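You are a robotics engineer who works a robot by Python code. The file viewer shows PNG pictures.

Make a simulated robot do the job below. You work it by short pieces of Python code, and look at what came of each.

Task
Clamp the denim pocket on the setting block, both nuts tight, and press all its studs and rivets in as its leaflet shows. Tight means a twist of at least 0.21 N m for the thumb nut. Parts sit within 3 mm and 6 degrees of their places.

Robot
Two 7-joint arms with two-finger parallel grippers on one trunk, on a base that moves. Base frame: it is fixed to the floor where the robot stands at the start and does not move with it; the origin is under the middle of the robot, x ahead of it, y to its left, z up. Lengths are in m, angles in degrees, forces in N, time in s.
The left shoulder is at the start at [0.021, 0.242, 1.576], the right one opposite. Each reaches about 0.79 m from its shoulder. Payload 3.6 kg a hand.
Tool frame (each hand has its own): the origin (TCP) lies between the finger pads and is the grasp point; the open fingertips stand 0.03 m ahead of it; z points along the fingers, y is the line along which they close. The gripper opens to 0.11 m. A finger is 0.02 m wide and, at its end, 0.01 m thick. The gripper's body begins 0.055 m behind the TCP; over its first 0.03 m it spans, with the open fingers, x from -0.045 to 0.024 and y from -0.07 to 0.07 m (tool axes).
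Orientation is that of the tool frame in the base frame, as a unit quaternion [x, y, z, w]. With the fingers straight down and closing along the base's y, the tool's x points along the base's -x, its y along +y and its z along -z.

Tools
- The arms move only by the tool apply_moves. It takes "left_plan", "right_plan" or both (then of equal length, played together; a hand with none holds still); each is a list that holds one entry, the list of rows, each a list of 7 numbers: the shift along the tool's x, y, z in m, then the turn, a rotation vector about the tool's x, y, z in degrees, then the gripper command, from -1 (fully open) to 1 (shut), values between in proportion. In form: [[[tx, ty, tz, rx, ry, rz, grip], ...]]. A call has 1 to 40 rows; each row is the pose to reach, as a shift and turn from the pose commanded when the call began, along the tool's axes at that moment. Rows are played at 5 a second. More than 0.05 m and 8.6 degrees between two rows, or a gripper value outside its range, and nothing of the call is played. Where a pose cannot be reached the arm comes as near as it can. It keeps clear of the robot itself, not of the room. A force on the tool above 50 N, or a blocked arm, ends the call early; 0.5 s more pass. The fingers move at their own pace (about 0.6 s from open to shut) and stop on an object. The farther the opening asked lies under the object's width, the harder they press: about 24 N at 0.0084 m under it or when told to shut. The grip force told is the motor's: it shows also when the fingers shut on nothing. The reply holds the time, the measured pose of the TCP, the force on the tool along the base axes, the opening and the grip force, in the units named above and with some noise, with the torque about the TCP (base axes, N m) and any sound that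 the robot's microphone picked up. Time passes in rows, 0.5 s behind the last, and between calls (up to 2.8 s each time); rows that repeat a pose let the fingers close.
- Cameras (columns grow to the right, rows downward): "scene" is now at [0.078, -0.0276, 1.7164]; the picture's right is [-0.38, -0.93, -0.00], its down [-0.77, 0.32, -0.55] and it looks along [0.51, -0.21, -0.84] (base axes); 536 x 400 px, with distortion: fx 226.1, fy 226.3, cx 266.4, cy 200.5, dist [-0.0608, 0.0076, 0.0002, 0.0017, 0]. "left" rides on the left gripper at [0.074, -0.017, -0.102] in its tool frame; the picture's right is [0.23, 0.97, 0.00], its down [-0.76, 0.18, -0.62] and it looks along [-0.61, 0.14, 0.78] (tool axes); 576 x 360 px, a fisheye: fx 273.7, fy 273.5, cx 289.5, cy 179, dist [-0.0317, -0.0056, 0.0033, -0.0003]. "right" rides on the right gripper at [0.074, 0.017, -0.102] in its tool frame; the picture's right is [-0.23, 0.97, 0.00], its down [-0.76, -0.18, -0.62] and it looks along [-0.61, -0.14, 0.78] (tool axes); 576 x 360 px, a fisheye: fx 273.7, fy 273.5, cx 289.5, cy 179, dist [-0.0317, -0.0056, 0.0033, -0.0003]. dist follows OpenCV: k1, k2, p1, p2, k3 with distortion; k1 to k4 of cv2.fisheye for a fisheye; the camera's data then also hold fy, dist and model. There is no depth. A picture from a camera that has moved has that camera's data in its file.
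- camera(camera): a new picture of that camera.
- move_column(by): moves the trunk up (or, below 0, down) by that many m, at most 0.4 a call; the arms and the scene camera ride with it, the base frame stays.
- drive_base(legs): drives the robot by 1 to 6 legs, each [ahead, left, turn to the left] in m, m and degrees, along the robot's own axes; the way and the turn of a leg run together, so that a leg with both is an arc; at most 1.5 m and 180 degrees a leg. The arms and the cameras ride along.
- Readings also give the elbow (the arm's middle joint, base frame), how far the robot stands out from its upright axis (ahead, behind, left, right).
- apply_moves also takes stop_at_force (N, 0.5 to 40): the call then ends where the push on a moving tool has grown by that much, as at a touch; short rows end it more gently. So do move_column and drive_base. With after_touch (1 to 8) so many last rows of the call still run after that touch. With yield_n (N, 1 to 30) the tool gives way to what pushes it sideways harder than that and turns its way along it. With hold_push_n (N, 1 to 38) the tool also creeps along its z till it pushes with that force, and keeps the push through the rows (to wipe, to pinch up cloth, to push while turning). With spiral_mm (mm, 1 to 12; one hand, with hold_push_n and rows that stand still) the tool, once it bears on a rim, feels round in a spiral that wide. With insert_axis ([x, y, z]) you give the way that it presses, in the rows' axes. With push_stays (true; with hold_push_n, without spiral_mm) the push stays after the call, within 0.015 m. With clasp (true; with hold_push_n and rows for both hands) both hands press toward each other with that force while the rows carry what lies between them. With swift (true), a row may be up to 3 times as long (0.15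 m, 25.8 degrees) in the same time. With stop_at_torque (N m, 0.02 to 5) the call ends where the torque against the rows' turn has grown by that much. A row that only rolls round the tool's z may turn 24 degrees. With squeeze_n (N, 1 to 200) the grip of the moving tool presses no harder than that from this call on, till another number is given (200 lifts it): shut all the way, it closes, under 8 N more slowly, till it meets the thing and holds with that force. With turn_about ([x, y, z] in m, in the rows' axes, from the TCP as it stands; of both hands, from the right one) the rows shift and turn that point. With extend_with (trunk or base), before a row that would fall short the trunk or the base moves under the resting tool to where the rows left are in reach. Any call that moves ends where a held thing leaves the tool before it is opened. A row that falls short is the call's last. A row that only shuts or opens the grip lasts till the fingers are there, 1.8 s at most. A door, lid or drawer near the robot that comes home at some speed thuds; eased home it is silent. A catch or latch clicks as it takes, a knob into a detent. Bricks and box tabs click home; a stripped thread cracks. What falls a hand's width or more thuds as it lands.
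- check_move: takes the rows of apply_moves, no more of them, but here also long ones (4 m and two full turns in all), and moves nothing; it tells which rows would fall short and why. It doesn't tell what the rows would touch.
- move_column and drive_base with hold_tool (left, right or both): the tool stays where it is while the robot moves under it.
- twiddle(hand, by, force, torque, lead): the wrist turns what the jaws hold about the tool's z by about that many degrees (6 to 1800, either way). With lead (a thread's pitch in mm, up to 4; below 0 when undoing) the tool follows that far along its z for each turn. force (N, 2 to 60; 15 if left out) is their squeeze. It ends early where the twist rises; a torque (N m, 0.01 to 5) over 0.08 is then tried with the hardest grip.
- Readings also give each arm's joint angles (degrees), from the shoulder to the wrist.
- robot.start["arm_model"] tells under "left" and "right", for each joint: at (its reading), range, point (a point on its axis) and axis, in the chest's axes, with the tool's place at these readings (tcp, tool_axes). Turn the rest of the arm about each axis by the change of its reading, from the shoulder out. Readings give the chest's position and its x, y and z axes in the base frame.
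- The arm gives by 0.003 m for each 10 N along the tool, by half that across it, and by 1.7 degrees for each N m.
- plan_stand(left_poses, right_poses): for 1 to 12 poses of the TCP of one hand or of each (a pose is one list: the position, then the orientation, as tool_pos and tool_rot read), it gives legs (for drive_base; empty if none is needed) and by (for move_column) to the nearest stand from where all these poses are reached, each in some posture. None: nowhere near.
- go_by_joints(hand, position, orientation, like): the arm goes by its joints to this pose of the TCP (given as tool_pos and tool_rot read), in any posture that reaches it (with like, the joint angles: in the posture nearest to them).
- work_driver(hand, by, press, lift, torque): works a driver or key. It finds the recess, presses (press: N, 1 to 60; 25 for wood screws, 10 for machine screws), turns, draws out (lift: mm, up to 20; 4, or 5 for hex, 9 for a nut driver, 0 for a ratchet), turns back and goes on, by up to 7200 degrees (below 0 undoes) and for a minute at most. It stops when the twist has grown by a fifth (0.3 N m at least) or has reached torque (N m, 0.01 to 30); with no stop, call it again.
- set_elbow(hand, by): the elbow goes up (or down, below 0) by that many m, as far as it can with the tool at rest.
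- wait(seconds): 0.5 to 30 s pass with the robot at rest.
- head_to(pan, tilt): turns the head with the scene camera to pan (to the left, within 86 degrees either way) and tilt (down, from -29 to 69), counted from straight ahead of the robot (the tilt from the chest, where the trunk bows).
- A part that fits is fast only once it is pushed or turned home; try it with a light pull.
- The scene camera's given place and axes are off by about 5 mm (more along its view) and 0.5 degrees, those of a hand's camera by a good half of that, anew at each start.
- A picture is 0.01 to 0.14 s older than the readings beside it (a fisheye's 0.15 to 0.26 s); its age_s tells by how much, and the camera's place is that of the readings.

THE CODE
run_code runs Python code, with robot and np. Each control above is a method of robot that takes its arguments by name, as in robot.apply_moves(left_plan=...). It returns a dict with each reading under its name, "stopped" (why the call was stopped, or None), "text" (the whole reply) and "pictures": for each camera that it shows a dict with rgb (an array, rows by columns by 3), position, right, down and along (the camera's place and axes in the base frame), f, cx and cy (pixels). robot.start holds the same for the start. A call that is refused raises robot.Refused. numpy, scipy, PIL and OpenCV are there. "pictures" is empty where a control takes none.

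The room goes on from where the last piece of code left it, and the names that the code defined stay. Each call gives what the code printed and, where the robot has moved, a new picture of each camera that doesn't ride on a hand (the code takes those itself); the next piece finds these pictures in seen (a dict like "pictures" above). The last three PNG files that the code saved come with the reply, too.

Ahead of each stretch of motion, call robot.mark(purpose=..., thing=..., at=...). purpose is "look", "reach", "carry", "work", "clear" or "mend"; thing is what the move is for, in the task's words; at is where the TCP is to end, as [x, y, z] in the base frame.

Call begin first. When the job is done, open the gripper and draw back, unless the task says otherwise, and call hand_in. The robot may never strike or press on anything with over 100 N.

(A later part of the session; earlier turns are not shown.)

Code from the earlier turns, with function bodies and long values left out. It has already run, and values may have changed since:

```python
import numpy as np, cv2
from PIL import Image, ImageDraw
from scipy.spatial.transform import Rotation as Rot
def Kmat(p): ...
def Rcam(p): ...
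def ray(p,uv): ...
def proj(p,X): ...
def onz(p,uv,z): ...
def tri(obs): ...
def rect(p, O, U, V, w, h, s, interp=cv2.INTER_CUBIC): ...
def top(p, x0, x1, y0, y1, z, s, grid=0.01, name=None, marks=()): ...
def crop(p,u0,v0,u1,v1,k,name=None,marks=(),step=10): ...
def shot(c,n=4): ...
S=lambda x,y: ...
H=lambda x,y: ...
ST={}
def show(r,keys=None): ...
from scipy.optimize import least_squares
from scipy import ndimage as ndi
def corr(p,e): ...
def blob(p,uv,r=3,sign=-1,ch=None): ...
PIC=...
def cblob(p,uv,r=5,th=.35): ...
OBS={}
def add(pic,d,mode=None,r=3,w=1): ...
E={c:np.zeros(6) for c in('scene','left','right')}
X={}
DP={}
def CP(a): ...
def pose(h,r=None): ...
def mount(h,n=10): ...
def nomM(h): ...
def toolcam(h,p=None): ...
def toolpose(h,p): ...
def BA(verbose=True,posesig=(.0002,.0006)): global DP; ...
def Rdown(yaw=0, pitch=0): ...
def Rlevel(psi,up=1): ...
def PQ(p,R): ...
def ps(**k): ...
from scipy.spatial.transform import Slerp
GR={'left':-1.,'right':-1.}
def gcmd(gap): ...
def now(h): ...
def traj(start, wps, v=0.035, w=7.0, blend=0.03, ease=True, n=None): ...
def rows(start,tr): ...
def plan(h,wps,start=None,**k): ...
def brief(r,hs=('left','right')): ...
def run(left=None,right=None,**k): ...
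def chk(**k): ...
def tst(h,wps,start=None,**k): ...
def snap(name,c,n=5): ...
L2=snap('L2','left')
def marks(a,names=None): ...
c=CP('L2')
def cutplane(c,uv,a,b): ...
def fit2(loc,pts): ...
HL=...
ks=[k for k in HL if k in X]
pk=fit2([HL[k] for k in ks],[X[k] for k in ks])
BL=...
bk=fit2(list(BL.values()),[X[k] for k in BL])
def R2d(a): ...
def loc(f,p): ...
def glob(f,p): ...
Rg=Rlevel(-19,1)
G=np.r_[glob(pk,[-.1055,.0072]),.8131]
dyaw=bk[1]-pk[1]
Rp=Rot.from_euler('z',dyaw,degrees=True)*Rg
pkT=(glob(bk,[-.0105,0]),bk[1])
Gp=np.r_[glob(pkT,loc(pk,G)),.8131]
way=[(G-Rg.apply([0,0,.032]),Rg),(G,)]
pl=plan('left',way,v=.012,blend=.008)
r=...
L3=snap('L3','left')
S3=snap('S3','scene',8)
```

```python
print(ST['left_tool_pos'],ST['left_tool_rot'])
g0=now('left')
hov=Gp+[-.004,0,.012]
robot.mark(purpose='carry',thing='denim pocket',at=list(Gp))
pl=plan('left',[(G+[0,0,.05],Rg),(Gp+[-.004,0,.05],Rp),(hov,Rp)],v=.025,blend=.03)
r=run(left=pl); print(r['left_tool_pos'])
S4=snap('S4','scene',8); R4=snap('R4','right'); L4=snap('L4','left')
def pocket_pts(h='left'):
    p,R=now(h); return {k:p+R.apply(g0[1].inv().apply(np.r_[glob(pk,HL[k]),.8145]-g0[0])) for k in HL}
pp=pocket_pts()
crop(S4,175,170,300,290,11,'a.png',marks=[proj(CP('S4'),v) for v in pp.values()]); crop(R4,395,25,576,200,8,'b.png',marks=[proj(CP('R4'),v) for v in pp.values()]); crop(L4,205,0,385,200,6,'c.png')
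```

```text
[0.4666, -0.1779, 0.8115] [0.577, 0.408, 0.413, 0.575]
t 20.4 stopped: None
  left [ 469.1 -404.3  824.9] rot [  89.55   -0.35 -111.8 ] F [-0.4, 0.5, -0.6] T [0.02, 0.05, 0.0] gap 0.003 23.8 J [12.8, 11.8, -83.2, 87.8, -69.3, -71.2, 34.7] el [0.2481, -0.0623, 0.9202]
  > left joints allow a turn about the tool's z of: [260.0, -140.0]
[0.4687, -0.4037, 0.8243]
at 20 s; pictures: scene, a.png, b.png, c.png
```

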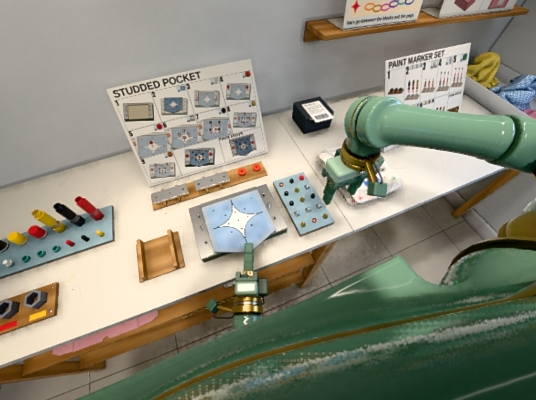

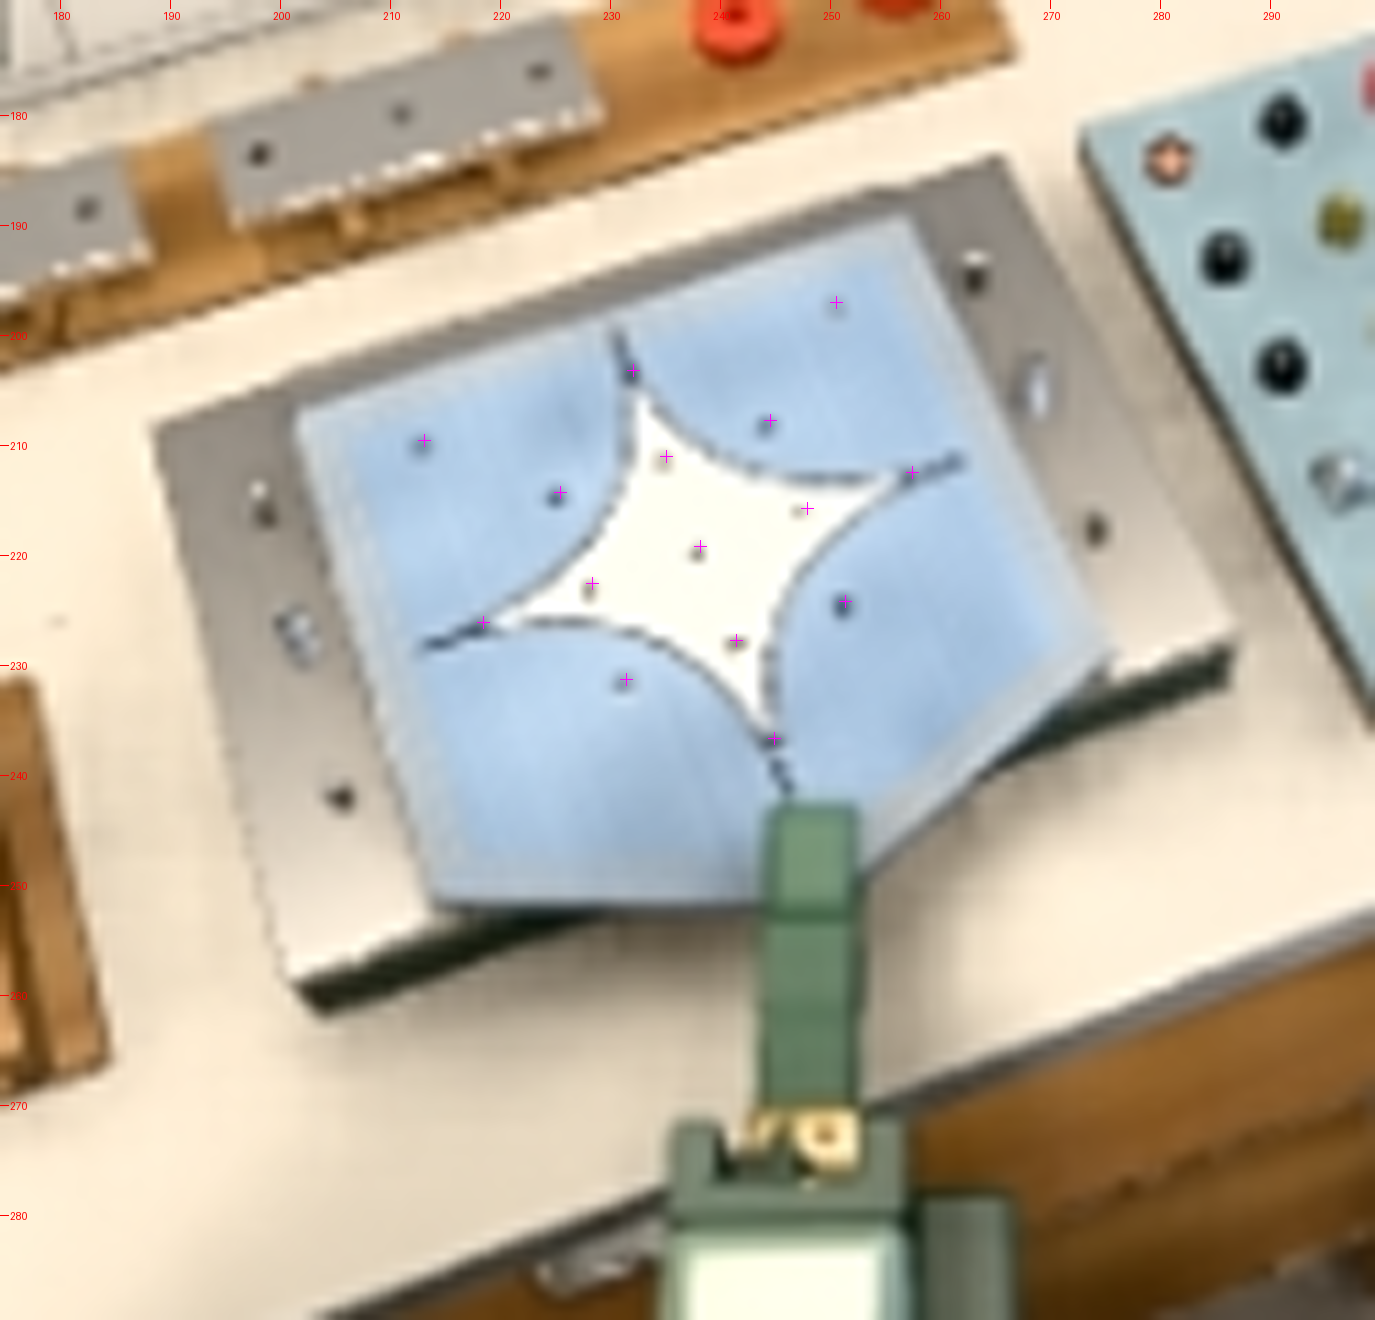

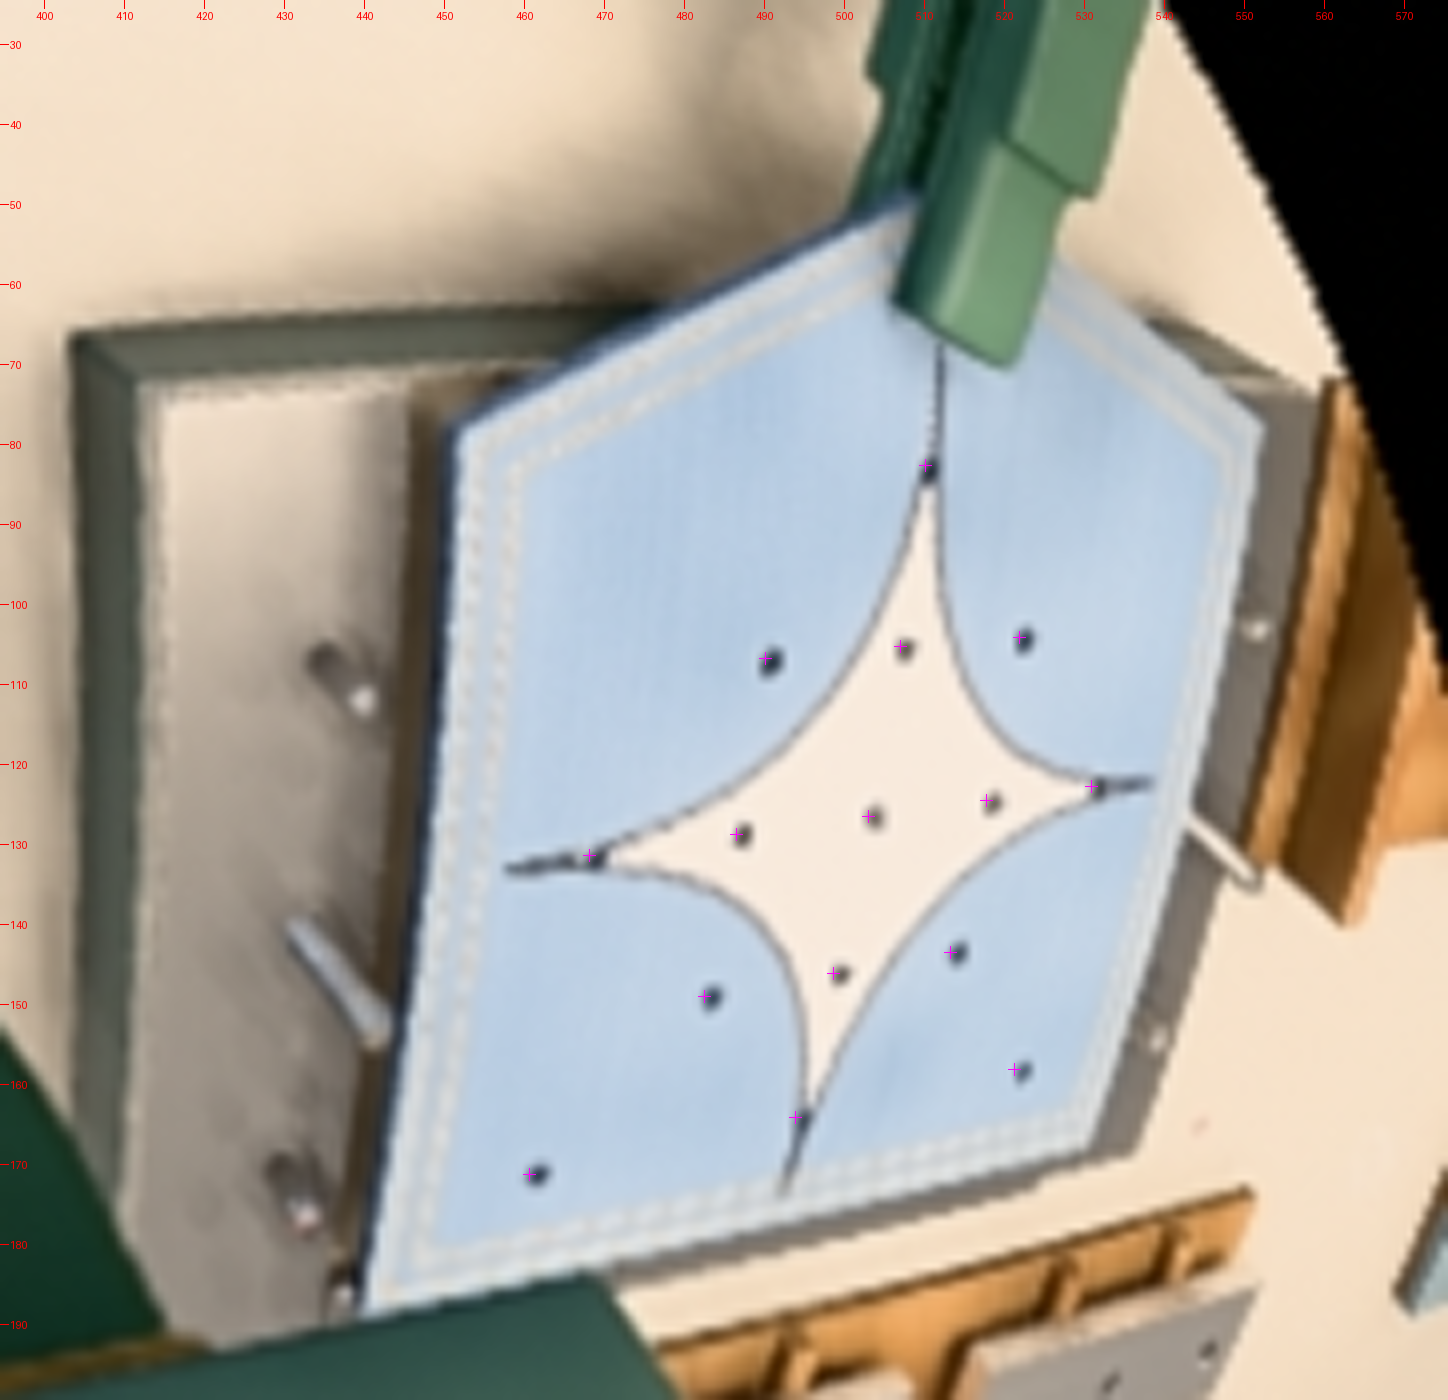

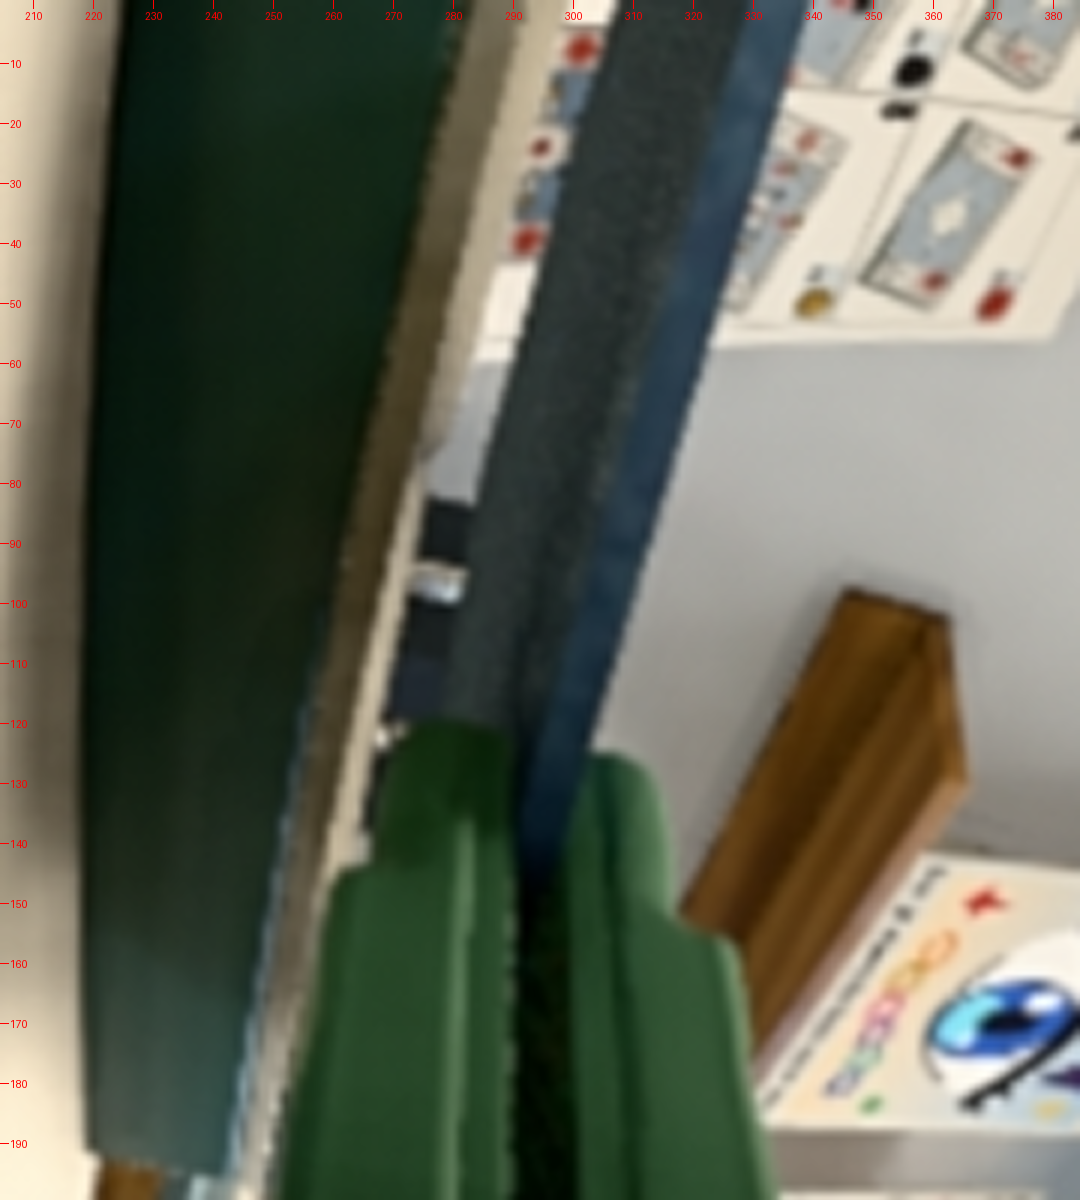

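```python
def carry_obs(src,dst,names=None,r=5):
    # move the marks of one picture to a nearly equal one by matching patches
    a=cv2.cvtColor(PIC[src][1]['rgb'],cv2.COLOR_RGB2GRAY); b=cv2.cvtColor(PIC[dst][1]['rgb'],cv2.COLOR_RGB2GRAY)
    ns=[k for k in (names or OBS) if src in OBS[k]]
    p0=np.float32([OBS[k][src][0] for k in ns]).reshape(-1,1,2)
    A=a.astype(float); B=b.astype(float); out={}
    for k,u in zip(ns,p0[:,0]):
        jj,ii=np.meshgrid(np.arange(-r,r+1),np.arange(-r,r+1))
        t=ndi.map_coordinates(A,[u[1]+ii,u[0]+jj],order=1); t=(t-t.mean())/t.std()
        def f(d):
            s=ndi.map_coordinates(B,[u[1]+ii+d[1],u[0]+jj+d[0]],order=1); return (((s-s.mean())/s.std())-t).ravel()
        s=least_squares(f,[0.01,0.01],diff_step=None,x_scale=1)
        if np.sqrt(np.mean(s.fun**2))<.4 and np.abs(s.x).max()<2: OBS[k][dst]=(u+s.x,OBS[k][src][1]); out[k]=s.x.round(1).tolist()
    return out
fixed=[k for k in OBS if k.startswith(('t','pin','sc','bN','bF','bl','br','spot','nut'))]
print(carry_obs('S2','S4',fixed,3)); print(carry_obs('R2','R4',fixed,4))
plain=[k for k in HL if k[0]!='o']
add('S4',{'h4'+k:proj(CP('S4'),pp[k]) for k in plain},'d',2)
add('R4',{'h4'+k:proj(CP('R4'),pp[k])+[.6,0] for k in plain},'d',3)
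BA(['h4'])
bk=fit2(list(BL.values()),[X[k] for k in BL]); print('block',bk)
p4=fit2([HL[k] for k in plain],[X['h4'+k] for k in plain]); print(p4,loc(bk,p4[0]))
```

```text
{'t20': [-0.0, 0.1], 't30': [-0.0, 0.0], 't40': [-0.1, 0.1], 't41': [-0.0, 0.1], 'bNLb': [0.1, -0.0], 'bNRb': [-0.0, -0.0], 'bFL': [-0.0, 0.0], 'pinNLb': [0.0, 0.1], 'pinFLb': [0.0, -0.1], 'pinNRt': [-0.1, -0.3], 'pinFRt': [-0.0, -0.0], 'bl1': [-0.1, 0.1], 'bl2': [-0.1, -0.3], 'bl3': [-0.0, -0.0], 'br1': [-0.0, -0.0], 'br2': [-0.0, -0.1], 'br3': [-0.0, -0.0], 'spot': [-0.1, 0.0], 'bFR': [0.1, 0.0], 'nutLh': [-0.0, 0.0], 'nutRh': [-0.0, 0.1]}
{'t01': [0.3, 0.7], 't22': [0.7, 0.4], 't41': [0.3, 0.8], 't42': [0.3, 0.8], 'bNLb': [0.0, -0.1], 'bNRb': [0.5, 0.8], 'bNR': [0.4, 0.7], 'bFL': [0.2, 0.5], 'pinNRb': [0.8, 0.7], 'scRb': [-0.3, 0.1], 'bl1': [0.3, 0.3], 'bl2': [0.2, 0.6], 'bl3': [0.2, 0.8], 'br1': [0.3, 0.8], 'spot': [0.3, 0.6]}
moved S4 h4iR [ 0.05389853 -2.77027255]
scene [ 2.1 -0.5 -1.4] [-0.43  0.62  0.33] sd [1.3 1.3 0.8] [0.1  0.09 0.09]
left [ 0.8  0.9 -4.8] [-0.19 -0.29 -0.2 ] sd [0.3 0.4 0.4] [0.14 0.08 0.06]
right [0.8 2.  4.4] [-0.13 -0.06  0.06] sd [0.3 0.3 0.4] [0.08 0.07 0.07]
h4hc [ 573.6 -413.3  826.4] [0.7 0.8 1. ] 2 0.5
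h4iN [ 545.6 -413.6  827.4] [0.7 0.8 1. ] 2 0.1
h4iF [ 600.3 -415.5  828.2] [0.8 0.8 1. ] 2 0.4
h4iL [ 574.5 -384.9  826.2] [0.7 0.8 1. ] 2 0.5
h4iR [ 572.5 -442.5  828.1] [0.8 0.8 1.1] 2 2.9
h4dNL [ 546.4 -385.   826.8] [0.7 0.8 0.9] 2 0.2
h4dNR [ 545.5 -441.   827.2] [0.7 0.8 1. ] 2 0.2
h4dFL [ 601.9 -385.2  826.2] [0.8 0.8 1. ] 2 0.2
h4dFR [ 601.3 -441.3  826. ] [0.8 0.8 1. ] 2 0.2
h4rL [ 630.2 -357.9  826. ] [0.9 0.9 1. ] 2 0.4
h4rR [ 627.8 -470.6  826.9] [1.  0.7 1.1] 2 0.3
cost 104.48137368634485 660 [[[0.0, 0.1], [0.1, 0.0], [-0.2, 0.0], [-0.1, -0.0]], [[-0.1, 0.2], [-0.0, 0.2], [0.2, -0.4], [-0.0, -0.1]]]
block (array([ 0.58877159, -0.41208428]), np.float64(-0.9343056033946516), np.float64(0.9990394303614512), np.float64(0.000956176371698314))
(array([ 0.57339751, -0.41352732]), np.float64(-0.9932095445556686), np.float64(0.999120656120999), np.float64(0.0014697339867892345)) [-0.0153485  -0.00169354]
at 20 s; pictures: none, as the robot has not moved
```

```python
OBS['h4iR'].pop('S4')
def rel(h,d,n=None,g=None,R=None,step=.004,hold=0):
    # straight shift d (base axes) from the commanded pose
    R=R or now(h)[1]; d=R.inv().apply(d); n=n or max(1,int(np.ceil(np.linalg.norm(d)/step)))
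    g=GR[h] if g is None else g
    out=[[float(x) for x in d*(i+1)/n]+[0,0,0,g] for i in range(n)]
    return out+[out[-1]]*hold
def relpath(h,ds,gs=None,R=None):
    R=R or now(h)[1]; gs=gs or [GR[h]]*len(ds)
    return [[float(x) for x in R.inv().apply(d)]+[0,0,0,float(g)] for d,g in zip(ds,gs)]
pl=relpath('left',[[.001,.0007,-.003],[.002,.0013,-.006],[.002,.0013,-.009],[.002,.0013,-.011],[.002,.0013,-.0125],[.002,.0013,-.0125]])
r=run(left=pl,stop_at_force=4); print(r['left_tool_pos'])
R5=snap('R5','right'); L5=snap('L5','left')
crop(R5,395,25,576,200,8,'b.png'); crop(L5,205,0,385,200,6,'c.png')
```

```text
t 22.1 stopped: None
  left [ 472.2 -402.4  812.2] rot [  89.81   -0.18 -111.76] F [-0.4, 0.3, 0.5] T [-0.01, -0.04, -0.03] gap 0.003 23.4 J [13.0, 11.2, -83.3, 84.4, -71.0, -71.3, 38.0] el [0.2499, -0.0672, 0.9185]
  > left joints allow a turn about the tool's z of: [260.0, -130.0]
[0.4723, -0.4012, 0.8131]
at 22 s; pictures: scene, b.png, c.png
```

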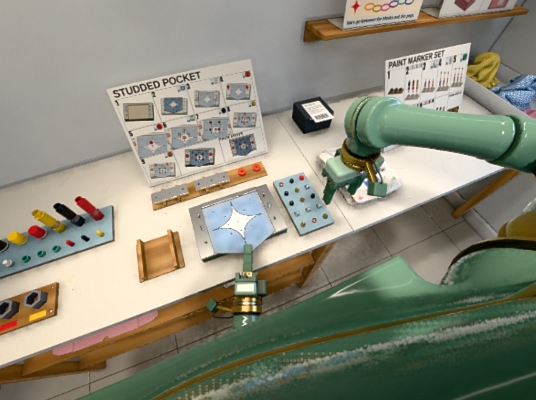

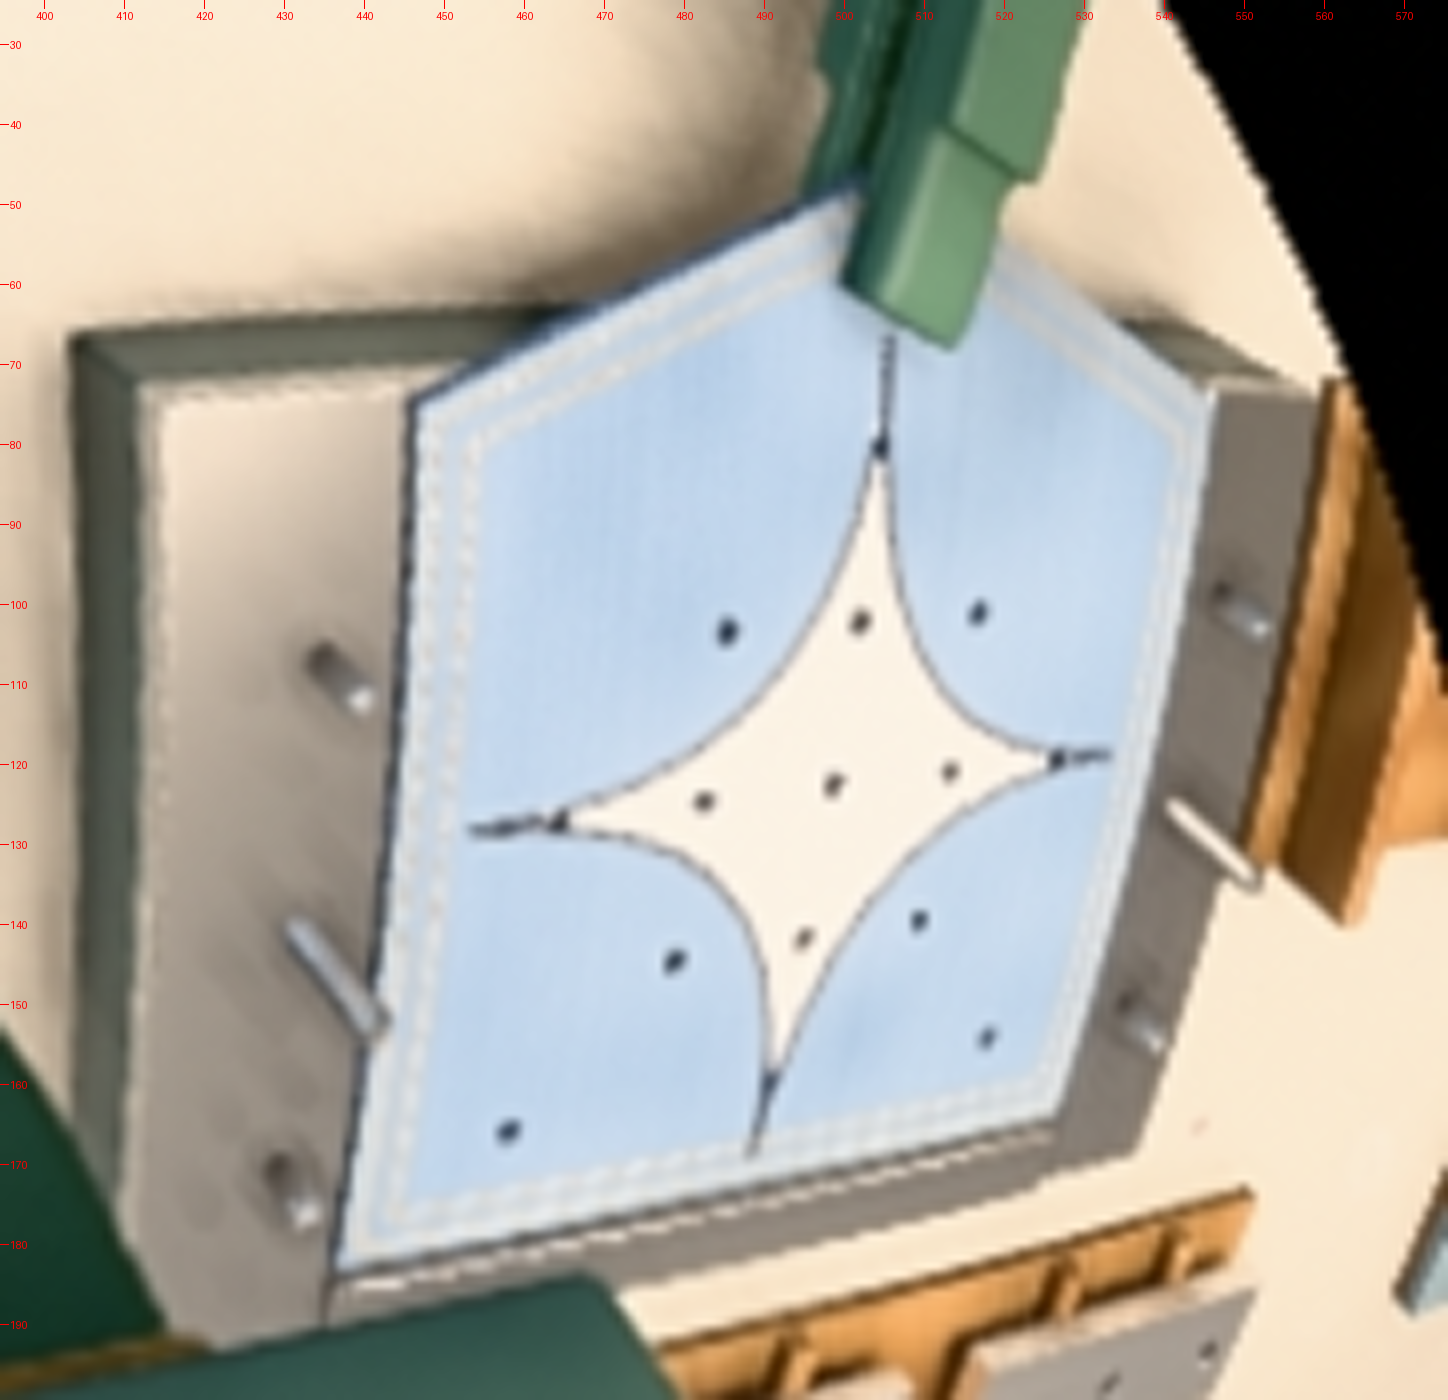

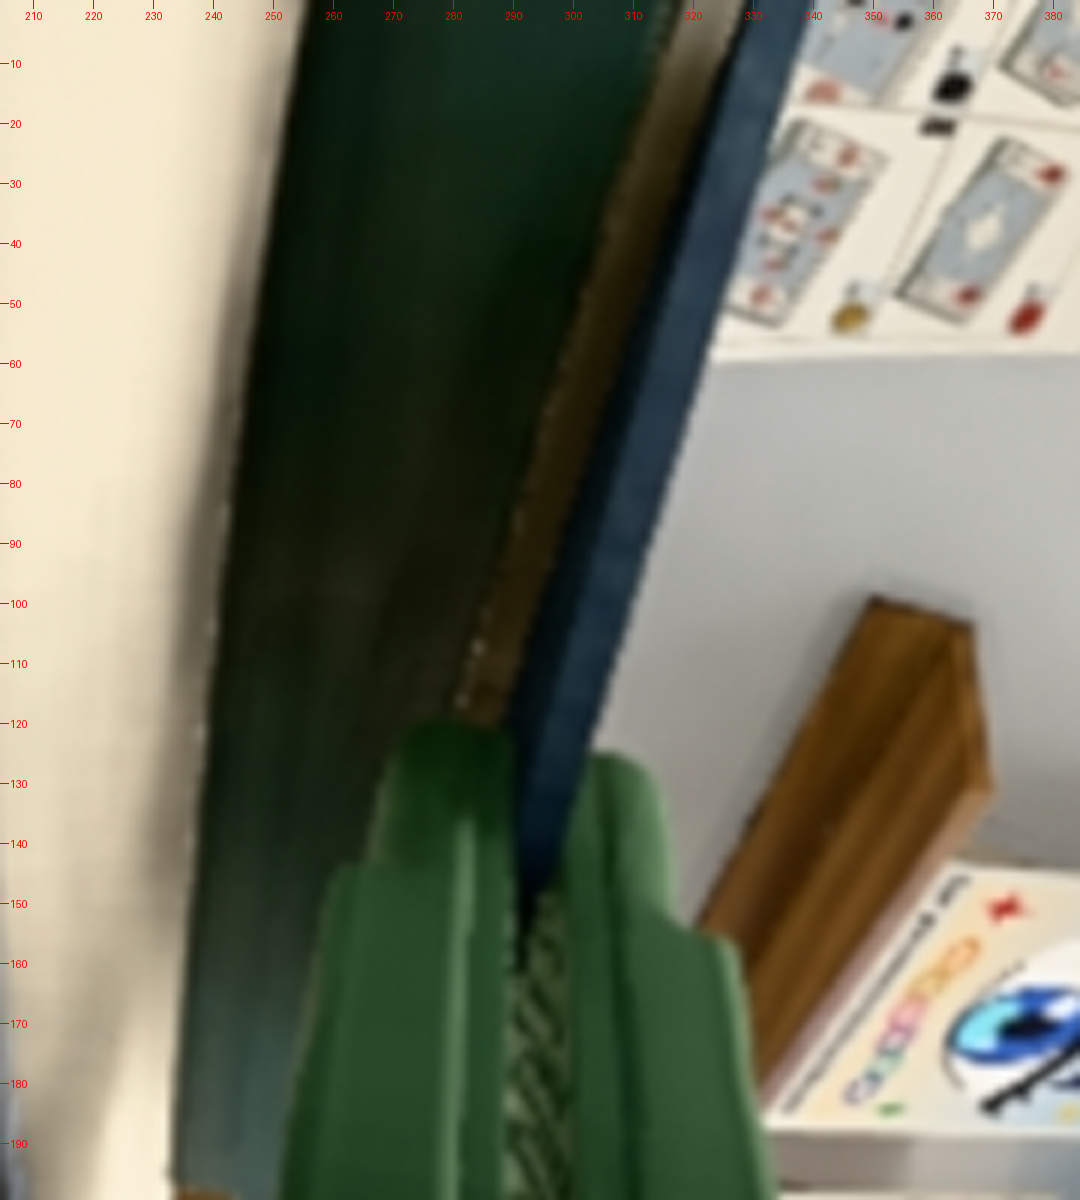

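```python
def pnp(c,Xs,uvs):
    # refine a picture's pose on known points
    sg=np.r_[[.0006]*3,[.0015]*3]
    s=least_squares(lambda d:np.r_[d/sg,((proj(corr(c,d),Xs)-uvs)/.25).ravel()],np.zeros(6),x_scale=.001,loss='soft_l1',f_scale=2)
    return corr(c,s.x),s
S5=snap('S5','scene',8)
carry_obs('S2','S5',fixed,3); carry_obs('R4','R5',[k for k in fixed if k not in('bNLb','scRb')],4); print(carry_obs('R2','R5',['pinNLb','pinNLt','pinFLb','pinFLt','scLb','scLt','pinFRb','pinFRt','scRb','pinNRt'],3))
OBS['bNLb'].pop('R4'); OBS['scRb'].pop('R4')
pp={k:np.r_[glob(bk,HL[k]+[-.0125,0]),.8145] for k in HL}
add('S5',{'h5'+k:proj(CP('S5'),pp[k]) for k in plain},'d',2)
add('R5',{'h5'+k:proj(CP('R5'),pp[k]) for k in plain},'d',3)
BA(['h5'])
bk=fit2(list(BL.values()),[X[k] for k in BL]); print('block',bk)
p5=fit2([HL[k] for k in plain],[X['h5'+k] for k in plain]); print(p5,loc(bk,p5[0]))
```

```text
{'pinNLb': [0.3, 0.6], 'pinNLt': [0.2, 0.6], 'pinFLb': [0.5, 0.9], 'pinFLt': [0.1, 0.8], 'scLb': [0.2, 0.6], 'pinFRb': [0.3, 0.8], 'scRb': [-0.1, 0.5], 'pinNRt': [0.2, 0.9]}
moved S5 h5iF [-2.40798589 -0.71549256]
scene [ 1.9 -0.1 -1.4] [-0.4   0.62  0.34] sd [1.2 1.2 0.8] [0.1  0.09 0.09]
left [ 0.8  0.8 -4.8] [-0.2  -0.29 -0.2 ] sd [0.3 0.4 0.4] [0.14 0.08 0.06]
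right [0.8 1.9 4.4] [-0.14 -0.04  0.05] sd [0.3 0.3 0.4] [0.08 0.07 0.07]
h5hc [ 576.1 -411.1  813.1] [0.7 0.8 1. ] 2 0.0
h5iN [ 548.1 -410.8  813.6] [0.7 0.8 1. ] 2 0.4
h5iF [ 608.8 -405.8  807.3] [0.9 0.8 1.1] 2 1.3
h5iL [ 576.2 -383.9  813.9] [0.7 0.8 1. ] 2 0.1
h5iR [ 575.  -439.9  814.2] [0.8 0.7 1.1] 2 0.2
h5dNL [ 548.6 -382.9  813.3] [0.7 0.8 1. ] 2 0.2
h5dNR [ 547.1 -439.8  814.8] [0.7 0.7 1. ] 2 0.0
h5dFL [ 604.9 -383.   812.7] [0.8 0.8 1. ] 2 0.2
h5dFR [ 604.  -439.5  812.7] [0.8 0.7 1.1] 2 0.0
h5rL [ 633.1 -355.7  812.8] [0.9 0.9 1.1] 2 0.0
h5rR [ 631.8 -467.2  811.9] [1.  0.7 1.2] 2 0.0
cost 99.03673219298021 794 [[[-0.0, 0.1], [0.1, -0.0], [-0.2, 0.0], [-0.1, -0.1]], [[-0.0, 0.2], [-0.0, 0.2], [0.2, -0.3], [-0.0, -0.1]]]
block (array([ 0.58893359, -0.4120096 ]), np.float64(-0.920576407668146), np.float64(0.9992350683764402), np.float64(0.0010189297904357186))
(array([ 0.5765109 , -0.41082932]), np.float64(-0.2413491826620328), np.float64(1.008336224430355), np.float64(0.005159039162636381)) [-0.01244005  0.00098055]
at 22 s; pictures: none, as the robot has not moved
```

```python
OBS.pop('h5iF'); X.pop('h5iF')
pl=relpath('left',[[.001,-.0002,-.0003],[.002,-.0004,-.0006],[.003,-.0005,-.0006],[.0035,-.0005,-.0006],[.0035,-.0005,-.0006]])
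r=run(left=pl,stop_at_force=4); print(r['left_tool_pos'])
R6=snap('R6','right'); carry_obs('R5','R6',fixed,4)
def repose(a):
    ns=[k for k in OBS if a in OBS[k] and k in X]
    c,s=pnp(corr(PIC[a][1],E[PIC[a][0]]),np.array([X[k] for k in ns]),np.array([OBS[k][a][0] for k in ns])); DP[a]=s.x; return len(ns),np.abs(s.fun[6:]*.25).mean()
print(repose('R6'))
def holes_in(a,f,z,names=plain,r=3):
    c=CP(a); pts={k:onz(c,blob(PIC[a][1],proj(c,np.r_[glob(f,HL[k]),z]),r),z) for k in names}
    return fit2([HL[k] for k in names],[pts[k] for k in names])
for a in('R5','R6'):
    f=holes_in(a,(glob(bk,[-.0115,0]),bk[1]),.8137); print(a,f,loc(bk,f[0]))
crop(R6,395,25,576,200,8,'b.png')
```

```text
t 23.8 stopped: stopped in row 5 (left hand): the force on the tool changed by as much as was asked; the commanded pose now lies on the row's line, as far along as the tool got
  left [ 472.4 -403.   811.8] rot [ 8.9850e+01 -2.0000e-02 -1.1179e+02] F [-1.4, 1.1, 1.9] T [-0.01, -0.03, -0.03] gap 0.003 24.4 J [13.1, 11.0, -83.2, 84.0, -71.1, -71.2, 38.1] el [0.2493, -0.0656, 0.9221]
  > left joints allow a turn about the tool's z of: [260.0, -130.0]
  > stopped in row 5 (left hand): the force on the tool changed by as much as was asked; the commanded pose now lies on the row's line, as far along as the tool got
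[0.4735, -0.402, 0.8126]
(21, np.float64(0.10982063926694996))
R5 (array([ 0.57569952, -0.411574  ]), np.float64(-1.0378277132327005), np.float64(0.9944232608486435), np.float64(0.0005540283225375919)) [-0.01323936  0.00022292]
R6 (array([ 0.57680059, -0.41259253]), np.float64(-0.8444590942328863), np.float64(0.9942810431288902), np.float64(0.00047833487566739663)) [-0.01212207 -0.00077779]
at 24 s; pictures: scene, b.png
```

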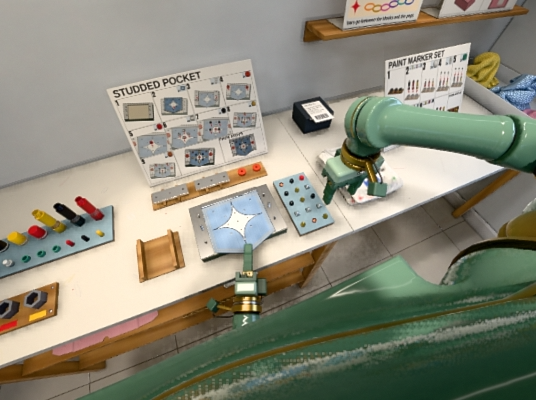

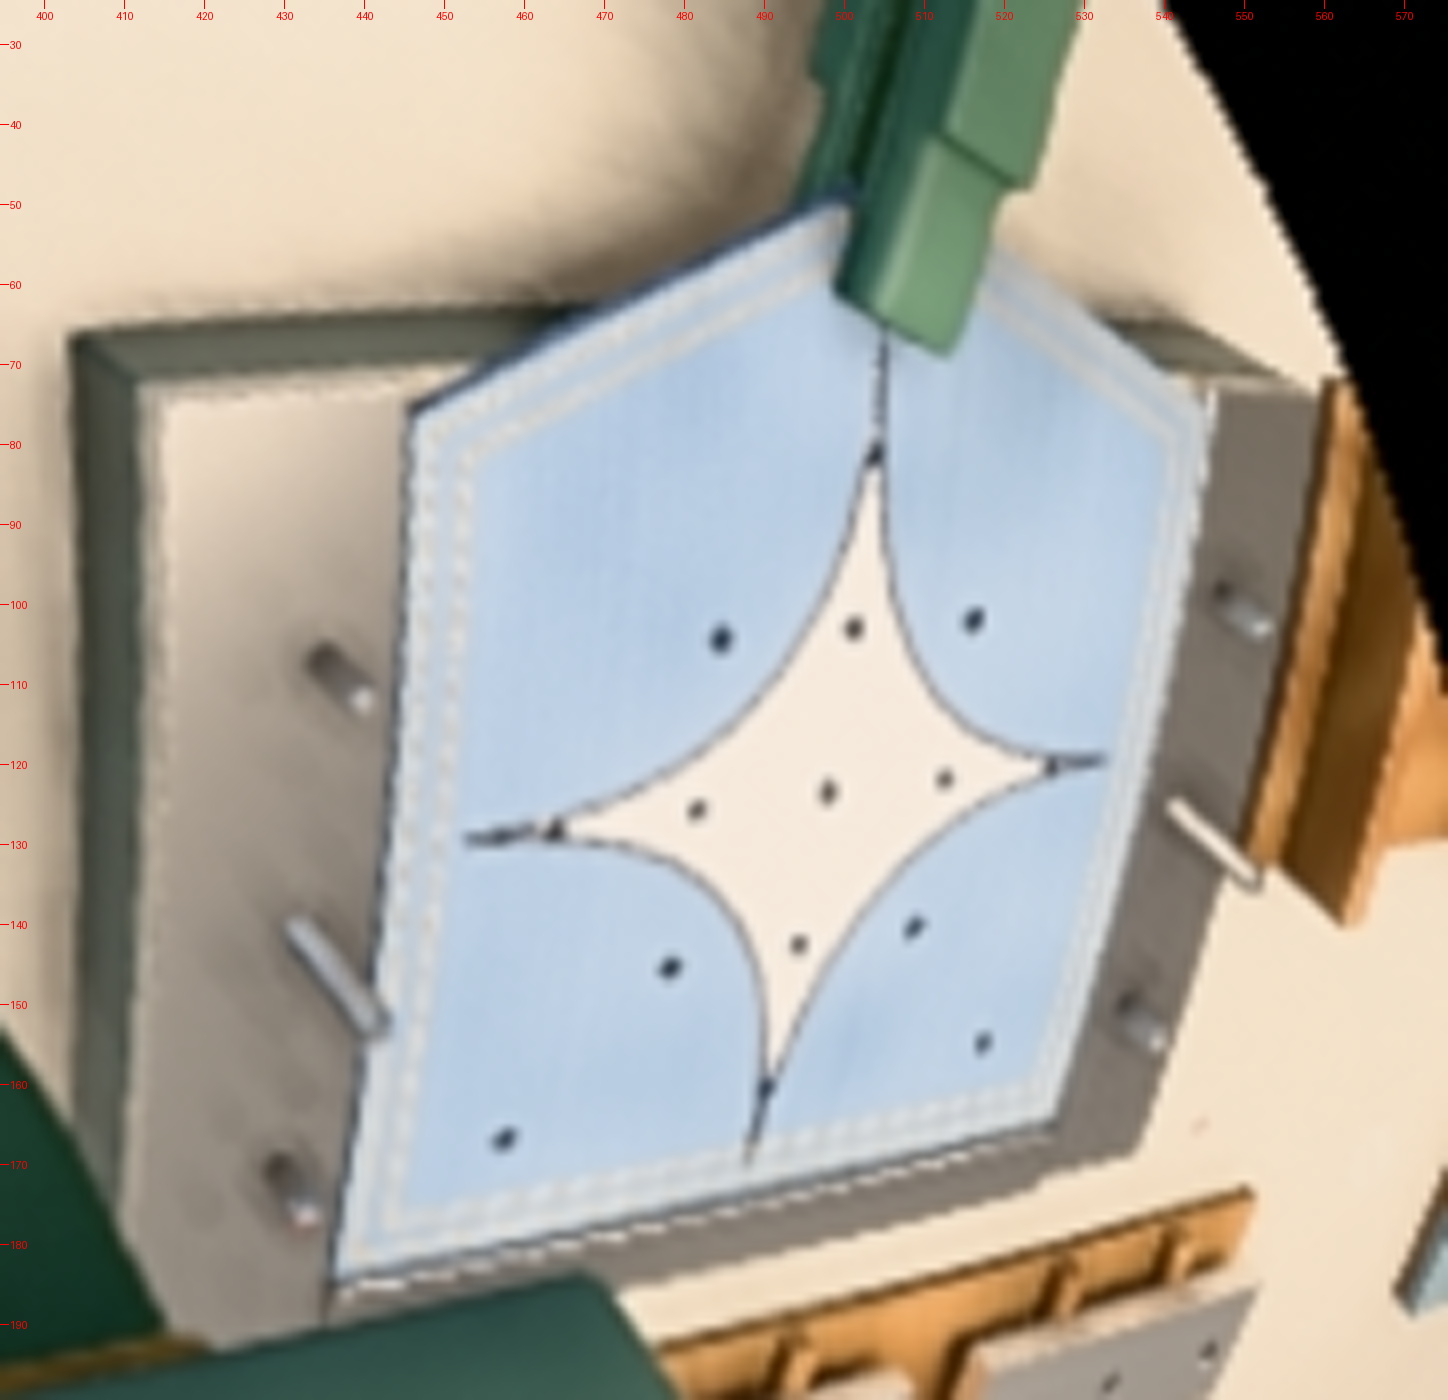

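```python
c2=CP('S2'); cr=CP('R2')
print('leaflet BL',tri([(c2,(149.7,186.8)),(cr,(535.5,207))]))
print('BR',tri([(c2,(267.3,152.5)),(CP('S0'),(309,157)),(CP('S1'),(263.5,174.5))]))
print('TL',tri([(c2,(105.7,89)),(CP('S0'),(223,119)),(CP('S1'),(133,128))]),'TR',tri([(c2,(250.3,58.5)),(CP('S0'),(303.3,100)),(CP('S1'),(248.7,100))]))
for k in('bl1','bl2','bl3','br1','br2','br3','nutLh','nutRh'): print(k,X.get(k))
a=top(c2,.70,.83,-.58,-.16,.8015,.00027,.01); b=top(CP('R6'),.70,.83,-.58,-.16,.8015,.00027,.01)
im=Image.new('RGB',(a.width,a.height*2)); im.paste(a,(0,0)); im.paste(b,(0,a.height)); im.save('a.png')
ps(left_poses=[PQ([.759,-.249,.826],Rdown(-90)),PQ([.759,-.249,.89],Rdown(-90)),PQ([.59,-.314,.845],Rdown(0))],right_poses=[PQ([.757,-.383,.826],Rdown(90)),PQ([.757,-.383,.89],Rdown(90)),PQ([.587,-.51,.845],Rdown(0)),PQ([.755,-.487,.815],Rdown(0)),PQ([.755,-.54,.815],Rdown(0)),PQ([.59,-.314,.86],Rdown(0))])
```

```text
leaflet BL (array([ 0.82469911, -0.18706695,  0.78078586]), [array([0., 0.]), array([-0.,  0.])])
BR (array([ 0.80381906, -0.59916448,  0.79255261]), [array([0.2, 0.2]), array([-0.1, -0.3]), array([-0.1,  0.2])])
TL (array([ 0.97793923, -0.1901837 ,  1.04060205]), [array([ 0.2, -0.4]), array([-0.1,  0.1]), array([-0.1,  0.3])]) TR (array([ 0.96399209, -0.60812198,  1.04359866]), [array([ 0.1, -0.5]), array([-0.2,  0.2]), array([0.2, 0.1])])
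bl1 [ 0.7597441  -0.20587689  0.80083713]
bl2 [ 0.75901493 -0.24865211  0.80041904]
bl3 [ 0.75829375 -0.28935864  0.80039676]
br1 [ 0.7579898  -0.3403684   0.80061431]
br2 [ 0.75583892 -0.38209789  0.80068465]
br3 [ 0.75889264 -0.42428284  0.79702992]
nutLh [ 1.37785051 -0.63645112  0.05430975]
nutRh [ 0.89813869 -0.58623597  0.62637746]
legs: [] by: -0.3
at 24 s; pictures: scene, a.png
```

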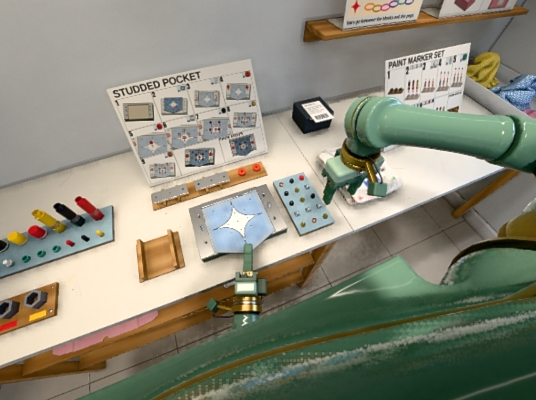

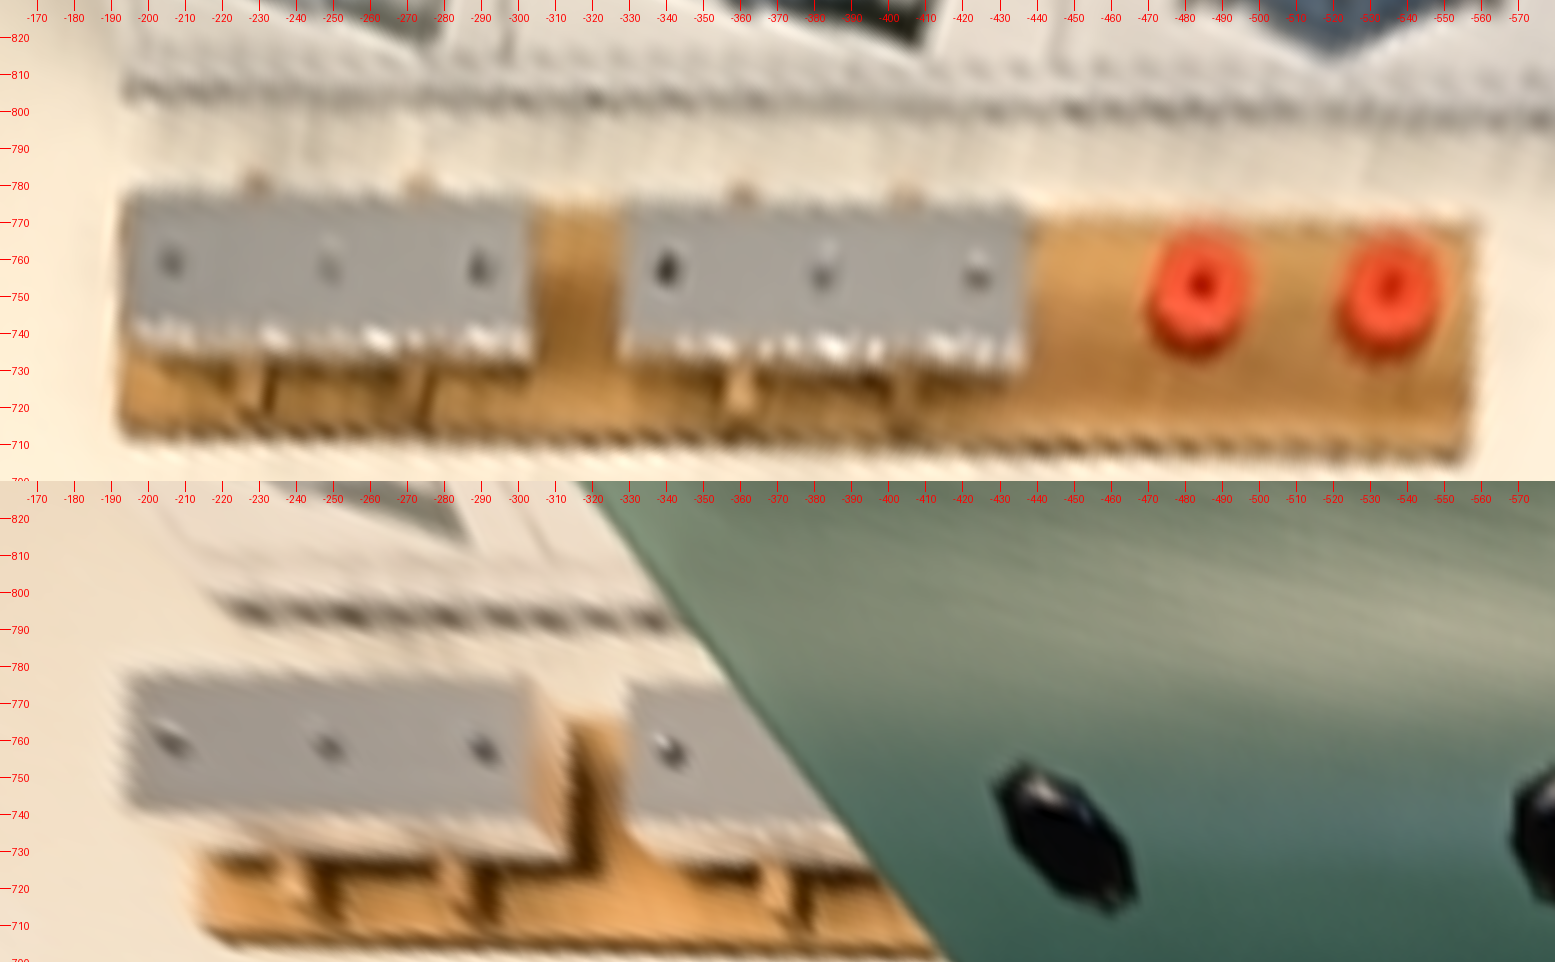

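```python
for k in('nutLh','nutRh'): OBS.pop(k); X.pop(k)
st=now('left')
for z in(.52,.58,.65,.72,.8):
    Rr=Rdown(-90)
    pts=[([.45,-.15,.85],Rlevel(-10)),([.45,-.15,.8],Rr),([.42,-.15,z],Rr),([.42,-.34,z],Rr)]+[([x,-.34,z],Rr) for x in np.arange(.40,.10,-.02)]
    rr=rows(st,[(np.array(p),R,0) for p,R in pts])
    print(z,robot.check_move(left_plan=[rr])['text'][:200])
```

```text
0.52 left hand would fall short: row 4, 5, 6, 7, 8, 9, 10, 11, 12, 13, 14, 15, 16, 17, 18, 19, 20 (row 4: the arm would meet the robot's body; short by 0.034 m and 0.0 degrees; no clear posture reaches the
0.58 left hand would fall short: row 8, 9, 10, 11, 12, 13, 14, 15, 16, 17, 18, 19, 20 (row 8: the arm would meet the robot's body; short by 0.014 m and 0.0 degrees; no clear posture reaches the last pose f
0.65 left hand would fall short: row 10, 11, 12, 13, 14, 15, 16, 17, 18, 19, 20 (row 10: the arm would meet the robot's body; short by 0.011 m and 0.0 degrees; no clear posture reaches the last pose from h
0.72 left hand would fall short: row 11, 12, 13, 14, 15, 16, 17, 18, 19, 20 (row 11: the arm would meet the robot's body; short by 0.019 m and 0.0 degrees; no clear posture reaches the last pose from here;
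0.8 left hand would fall short: row 7, 8, 9, 10, 11, 12, 13, 14, 15, 16, 17, 18, 19, 20 (row 7: the arm would meet the robot's body; short by 0.004 m and 0.0 degrees; no clear posture reaches the last pos
at 24 s; pictures: scene
```

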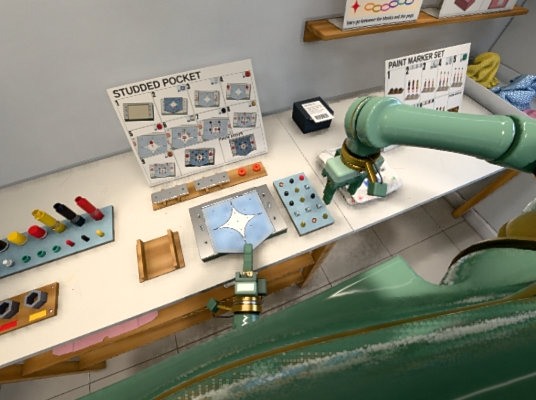

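```python
st=now('left'); back=st[0]-st[1].apply([0,0,.034])
GRs=dict(GR); GR['left']=gcmd(.018)
def mix(a,b,f): return Slerp([0,1],Rot.concatenate([a,b]))(f)
for endp in([.759,-.249,1.14],[.74,-.24,1.12],[.72,-.23,1.10]):
  for mid,f in(([.47,-.36,.93],.05),([.5,-.3,.96],.15)):
    w=[(back,),(back+[.002,0.005,.06],),(mid,mix(st[1],Rdown(-90),f),gcmd(.03)),(endp,Rdown(-90),gcmd(.052))]
    print(endp,mid,tst('left',w,st,v=.04,blend=.03))
GR.update(GRs)
for endp in([.757,-.42,1.15],[.73,-.44,1.14]):
    print(tst('right',[(endp,Rdown(90),gcmd(.052))]))
```

```text
[0.759, -0.249, 1.14] [0.47, -0.36, 0.93] (19, "left hand would fall short: row 4, 5, 6, 7, 8, 9, 10, 11, 12, 13, 14, 15, 16, 17, 18, 19 (row 4: the arm would meet the robot's body; short by 0.015 m and 1.0 degrees; another posture of the arm reaches the last pose; with extend_")
[0.759, -0.249, 1.14] [0.5, -0.3, 0.96] (19, "left hand would fall short: row 5, 6, 7, 8, 9, 10, 11, 12, 13, 14, 15, 16, 17, 18, 19 (row 5: the arm would meet the robot's body; short by 0.039 m and 4.0 degrees; another posture of the arm reaches the last pose; with extend_wit")
[0.74, -0.24, 1.12] [0.47, -0.36, 0.93] (19, "left hand would fall short: row 4, 5, 6, 7, 8, 9, 10, 11, 12, 13, 14, 15, 16, 17, 18, 19 (row 4: the arm would meet the robot's body; short by 0.015 m and 1.0 degrees; another posture of the arm reaches the last pose; with extend_")
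[0.74, -0.24, 1.12] [0.5, -0.3, 0.96] (19, "left hand would fall short: row 5, 6, 7, 8, 9, 10, 11, 12, 13, 14, 15, 16, 17, 18, 19 (row 5: the arm would meet the robot's body; short by 0.039 m and 4.0 degrees; another posture of the arm reaches the last pose; with extend_wit")
[0.72, -0.23, 1.1] [0.47, -0.36, 0.93] (19, "left hand would fall short: row 4, 5, 6, 7, 8, 9, 10, 11, 12, 13, 14, 15, 16, 17, 18, 19 (row 4: the arm would meet the robot's body; short by 0.015 m and 1.0 degrees; another posture of the arm reaches the last pose; with extend_")
[0.72, -0.23, 1.1] [0.5, -0.3, 0.96] (19, "left hand would fall short: row 5, 6, 7, 8, 9, 10, 11, 12, 13, 14, 15, 16, 17, 18, 19 (row 5: the arm would meet the robot's body; short by 0.039 m and 4.0 degrees; another posture of the arm reaches the last pose; with extend_wit")
(15, 'every row is in reach')
(15, 'every row is in reach')
at 24 s; pictures: scene
```

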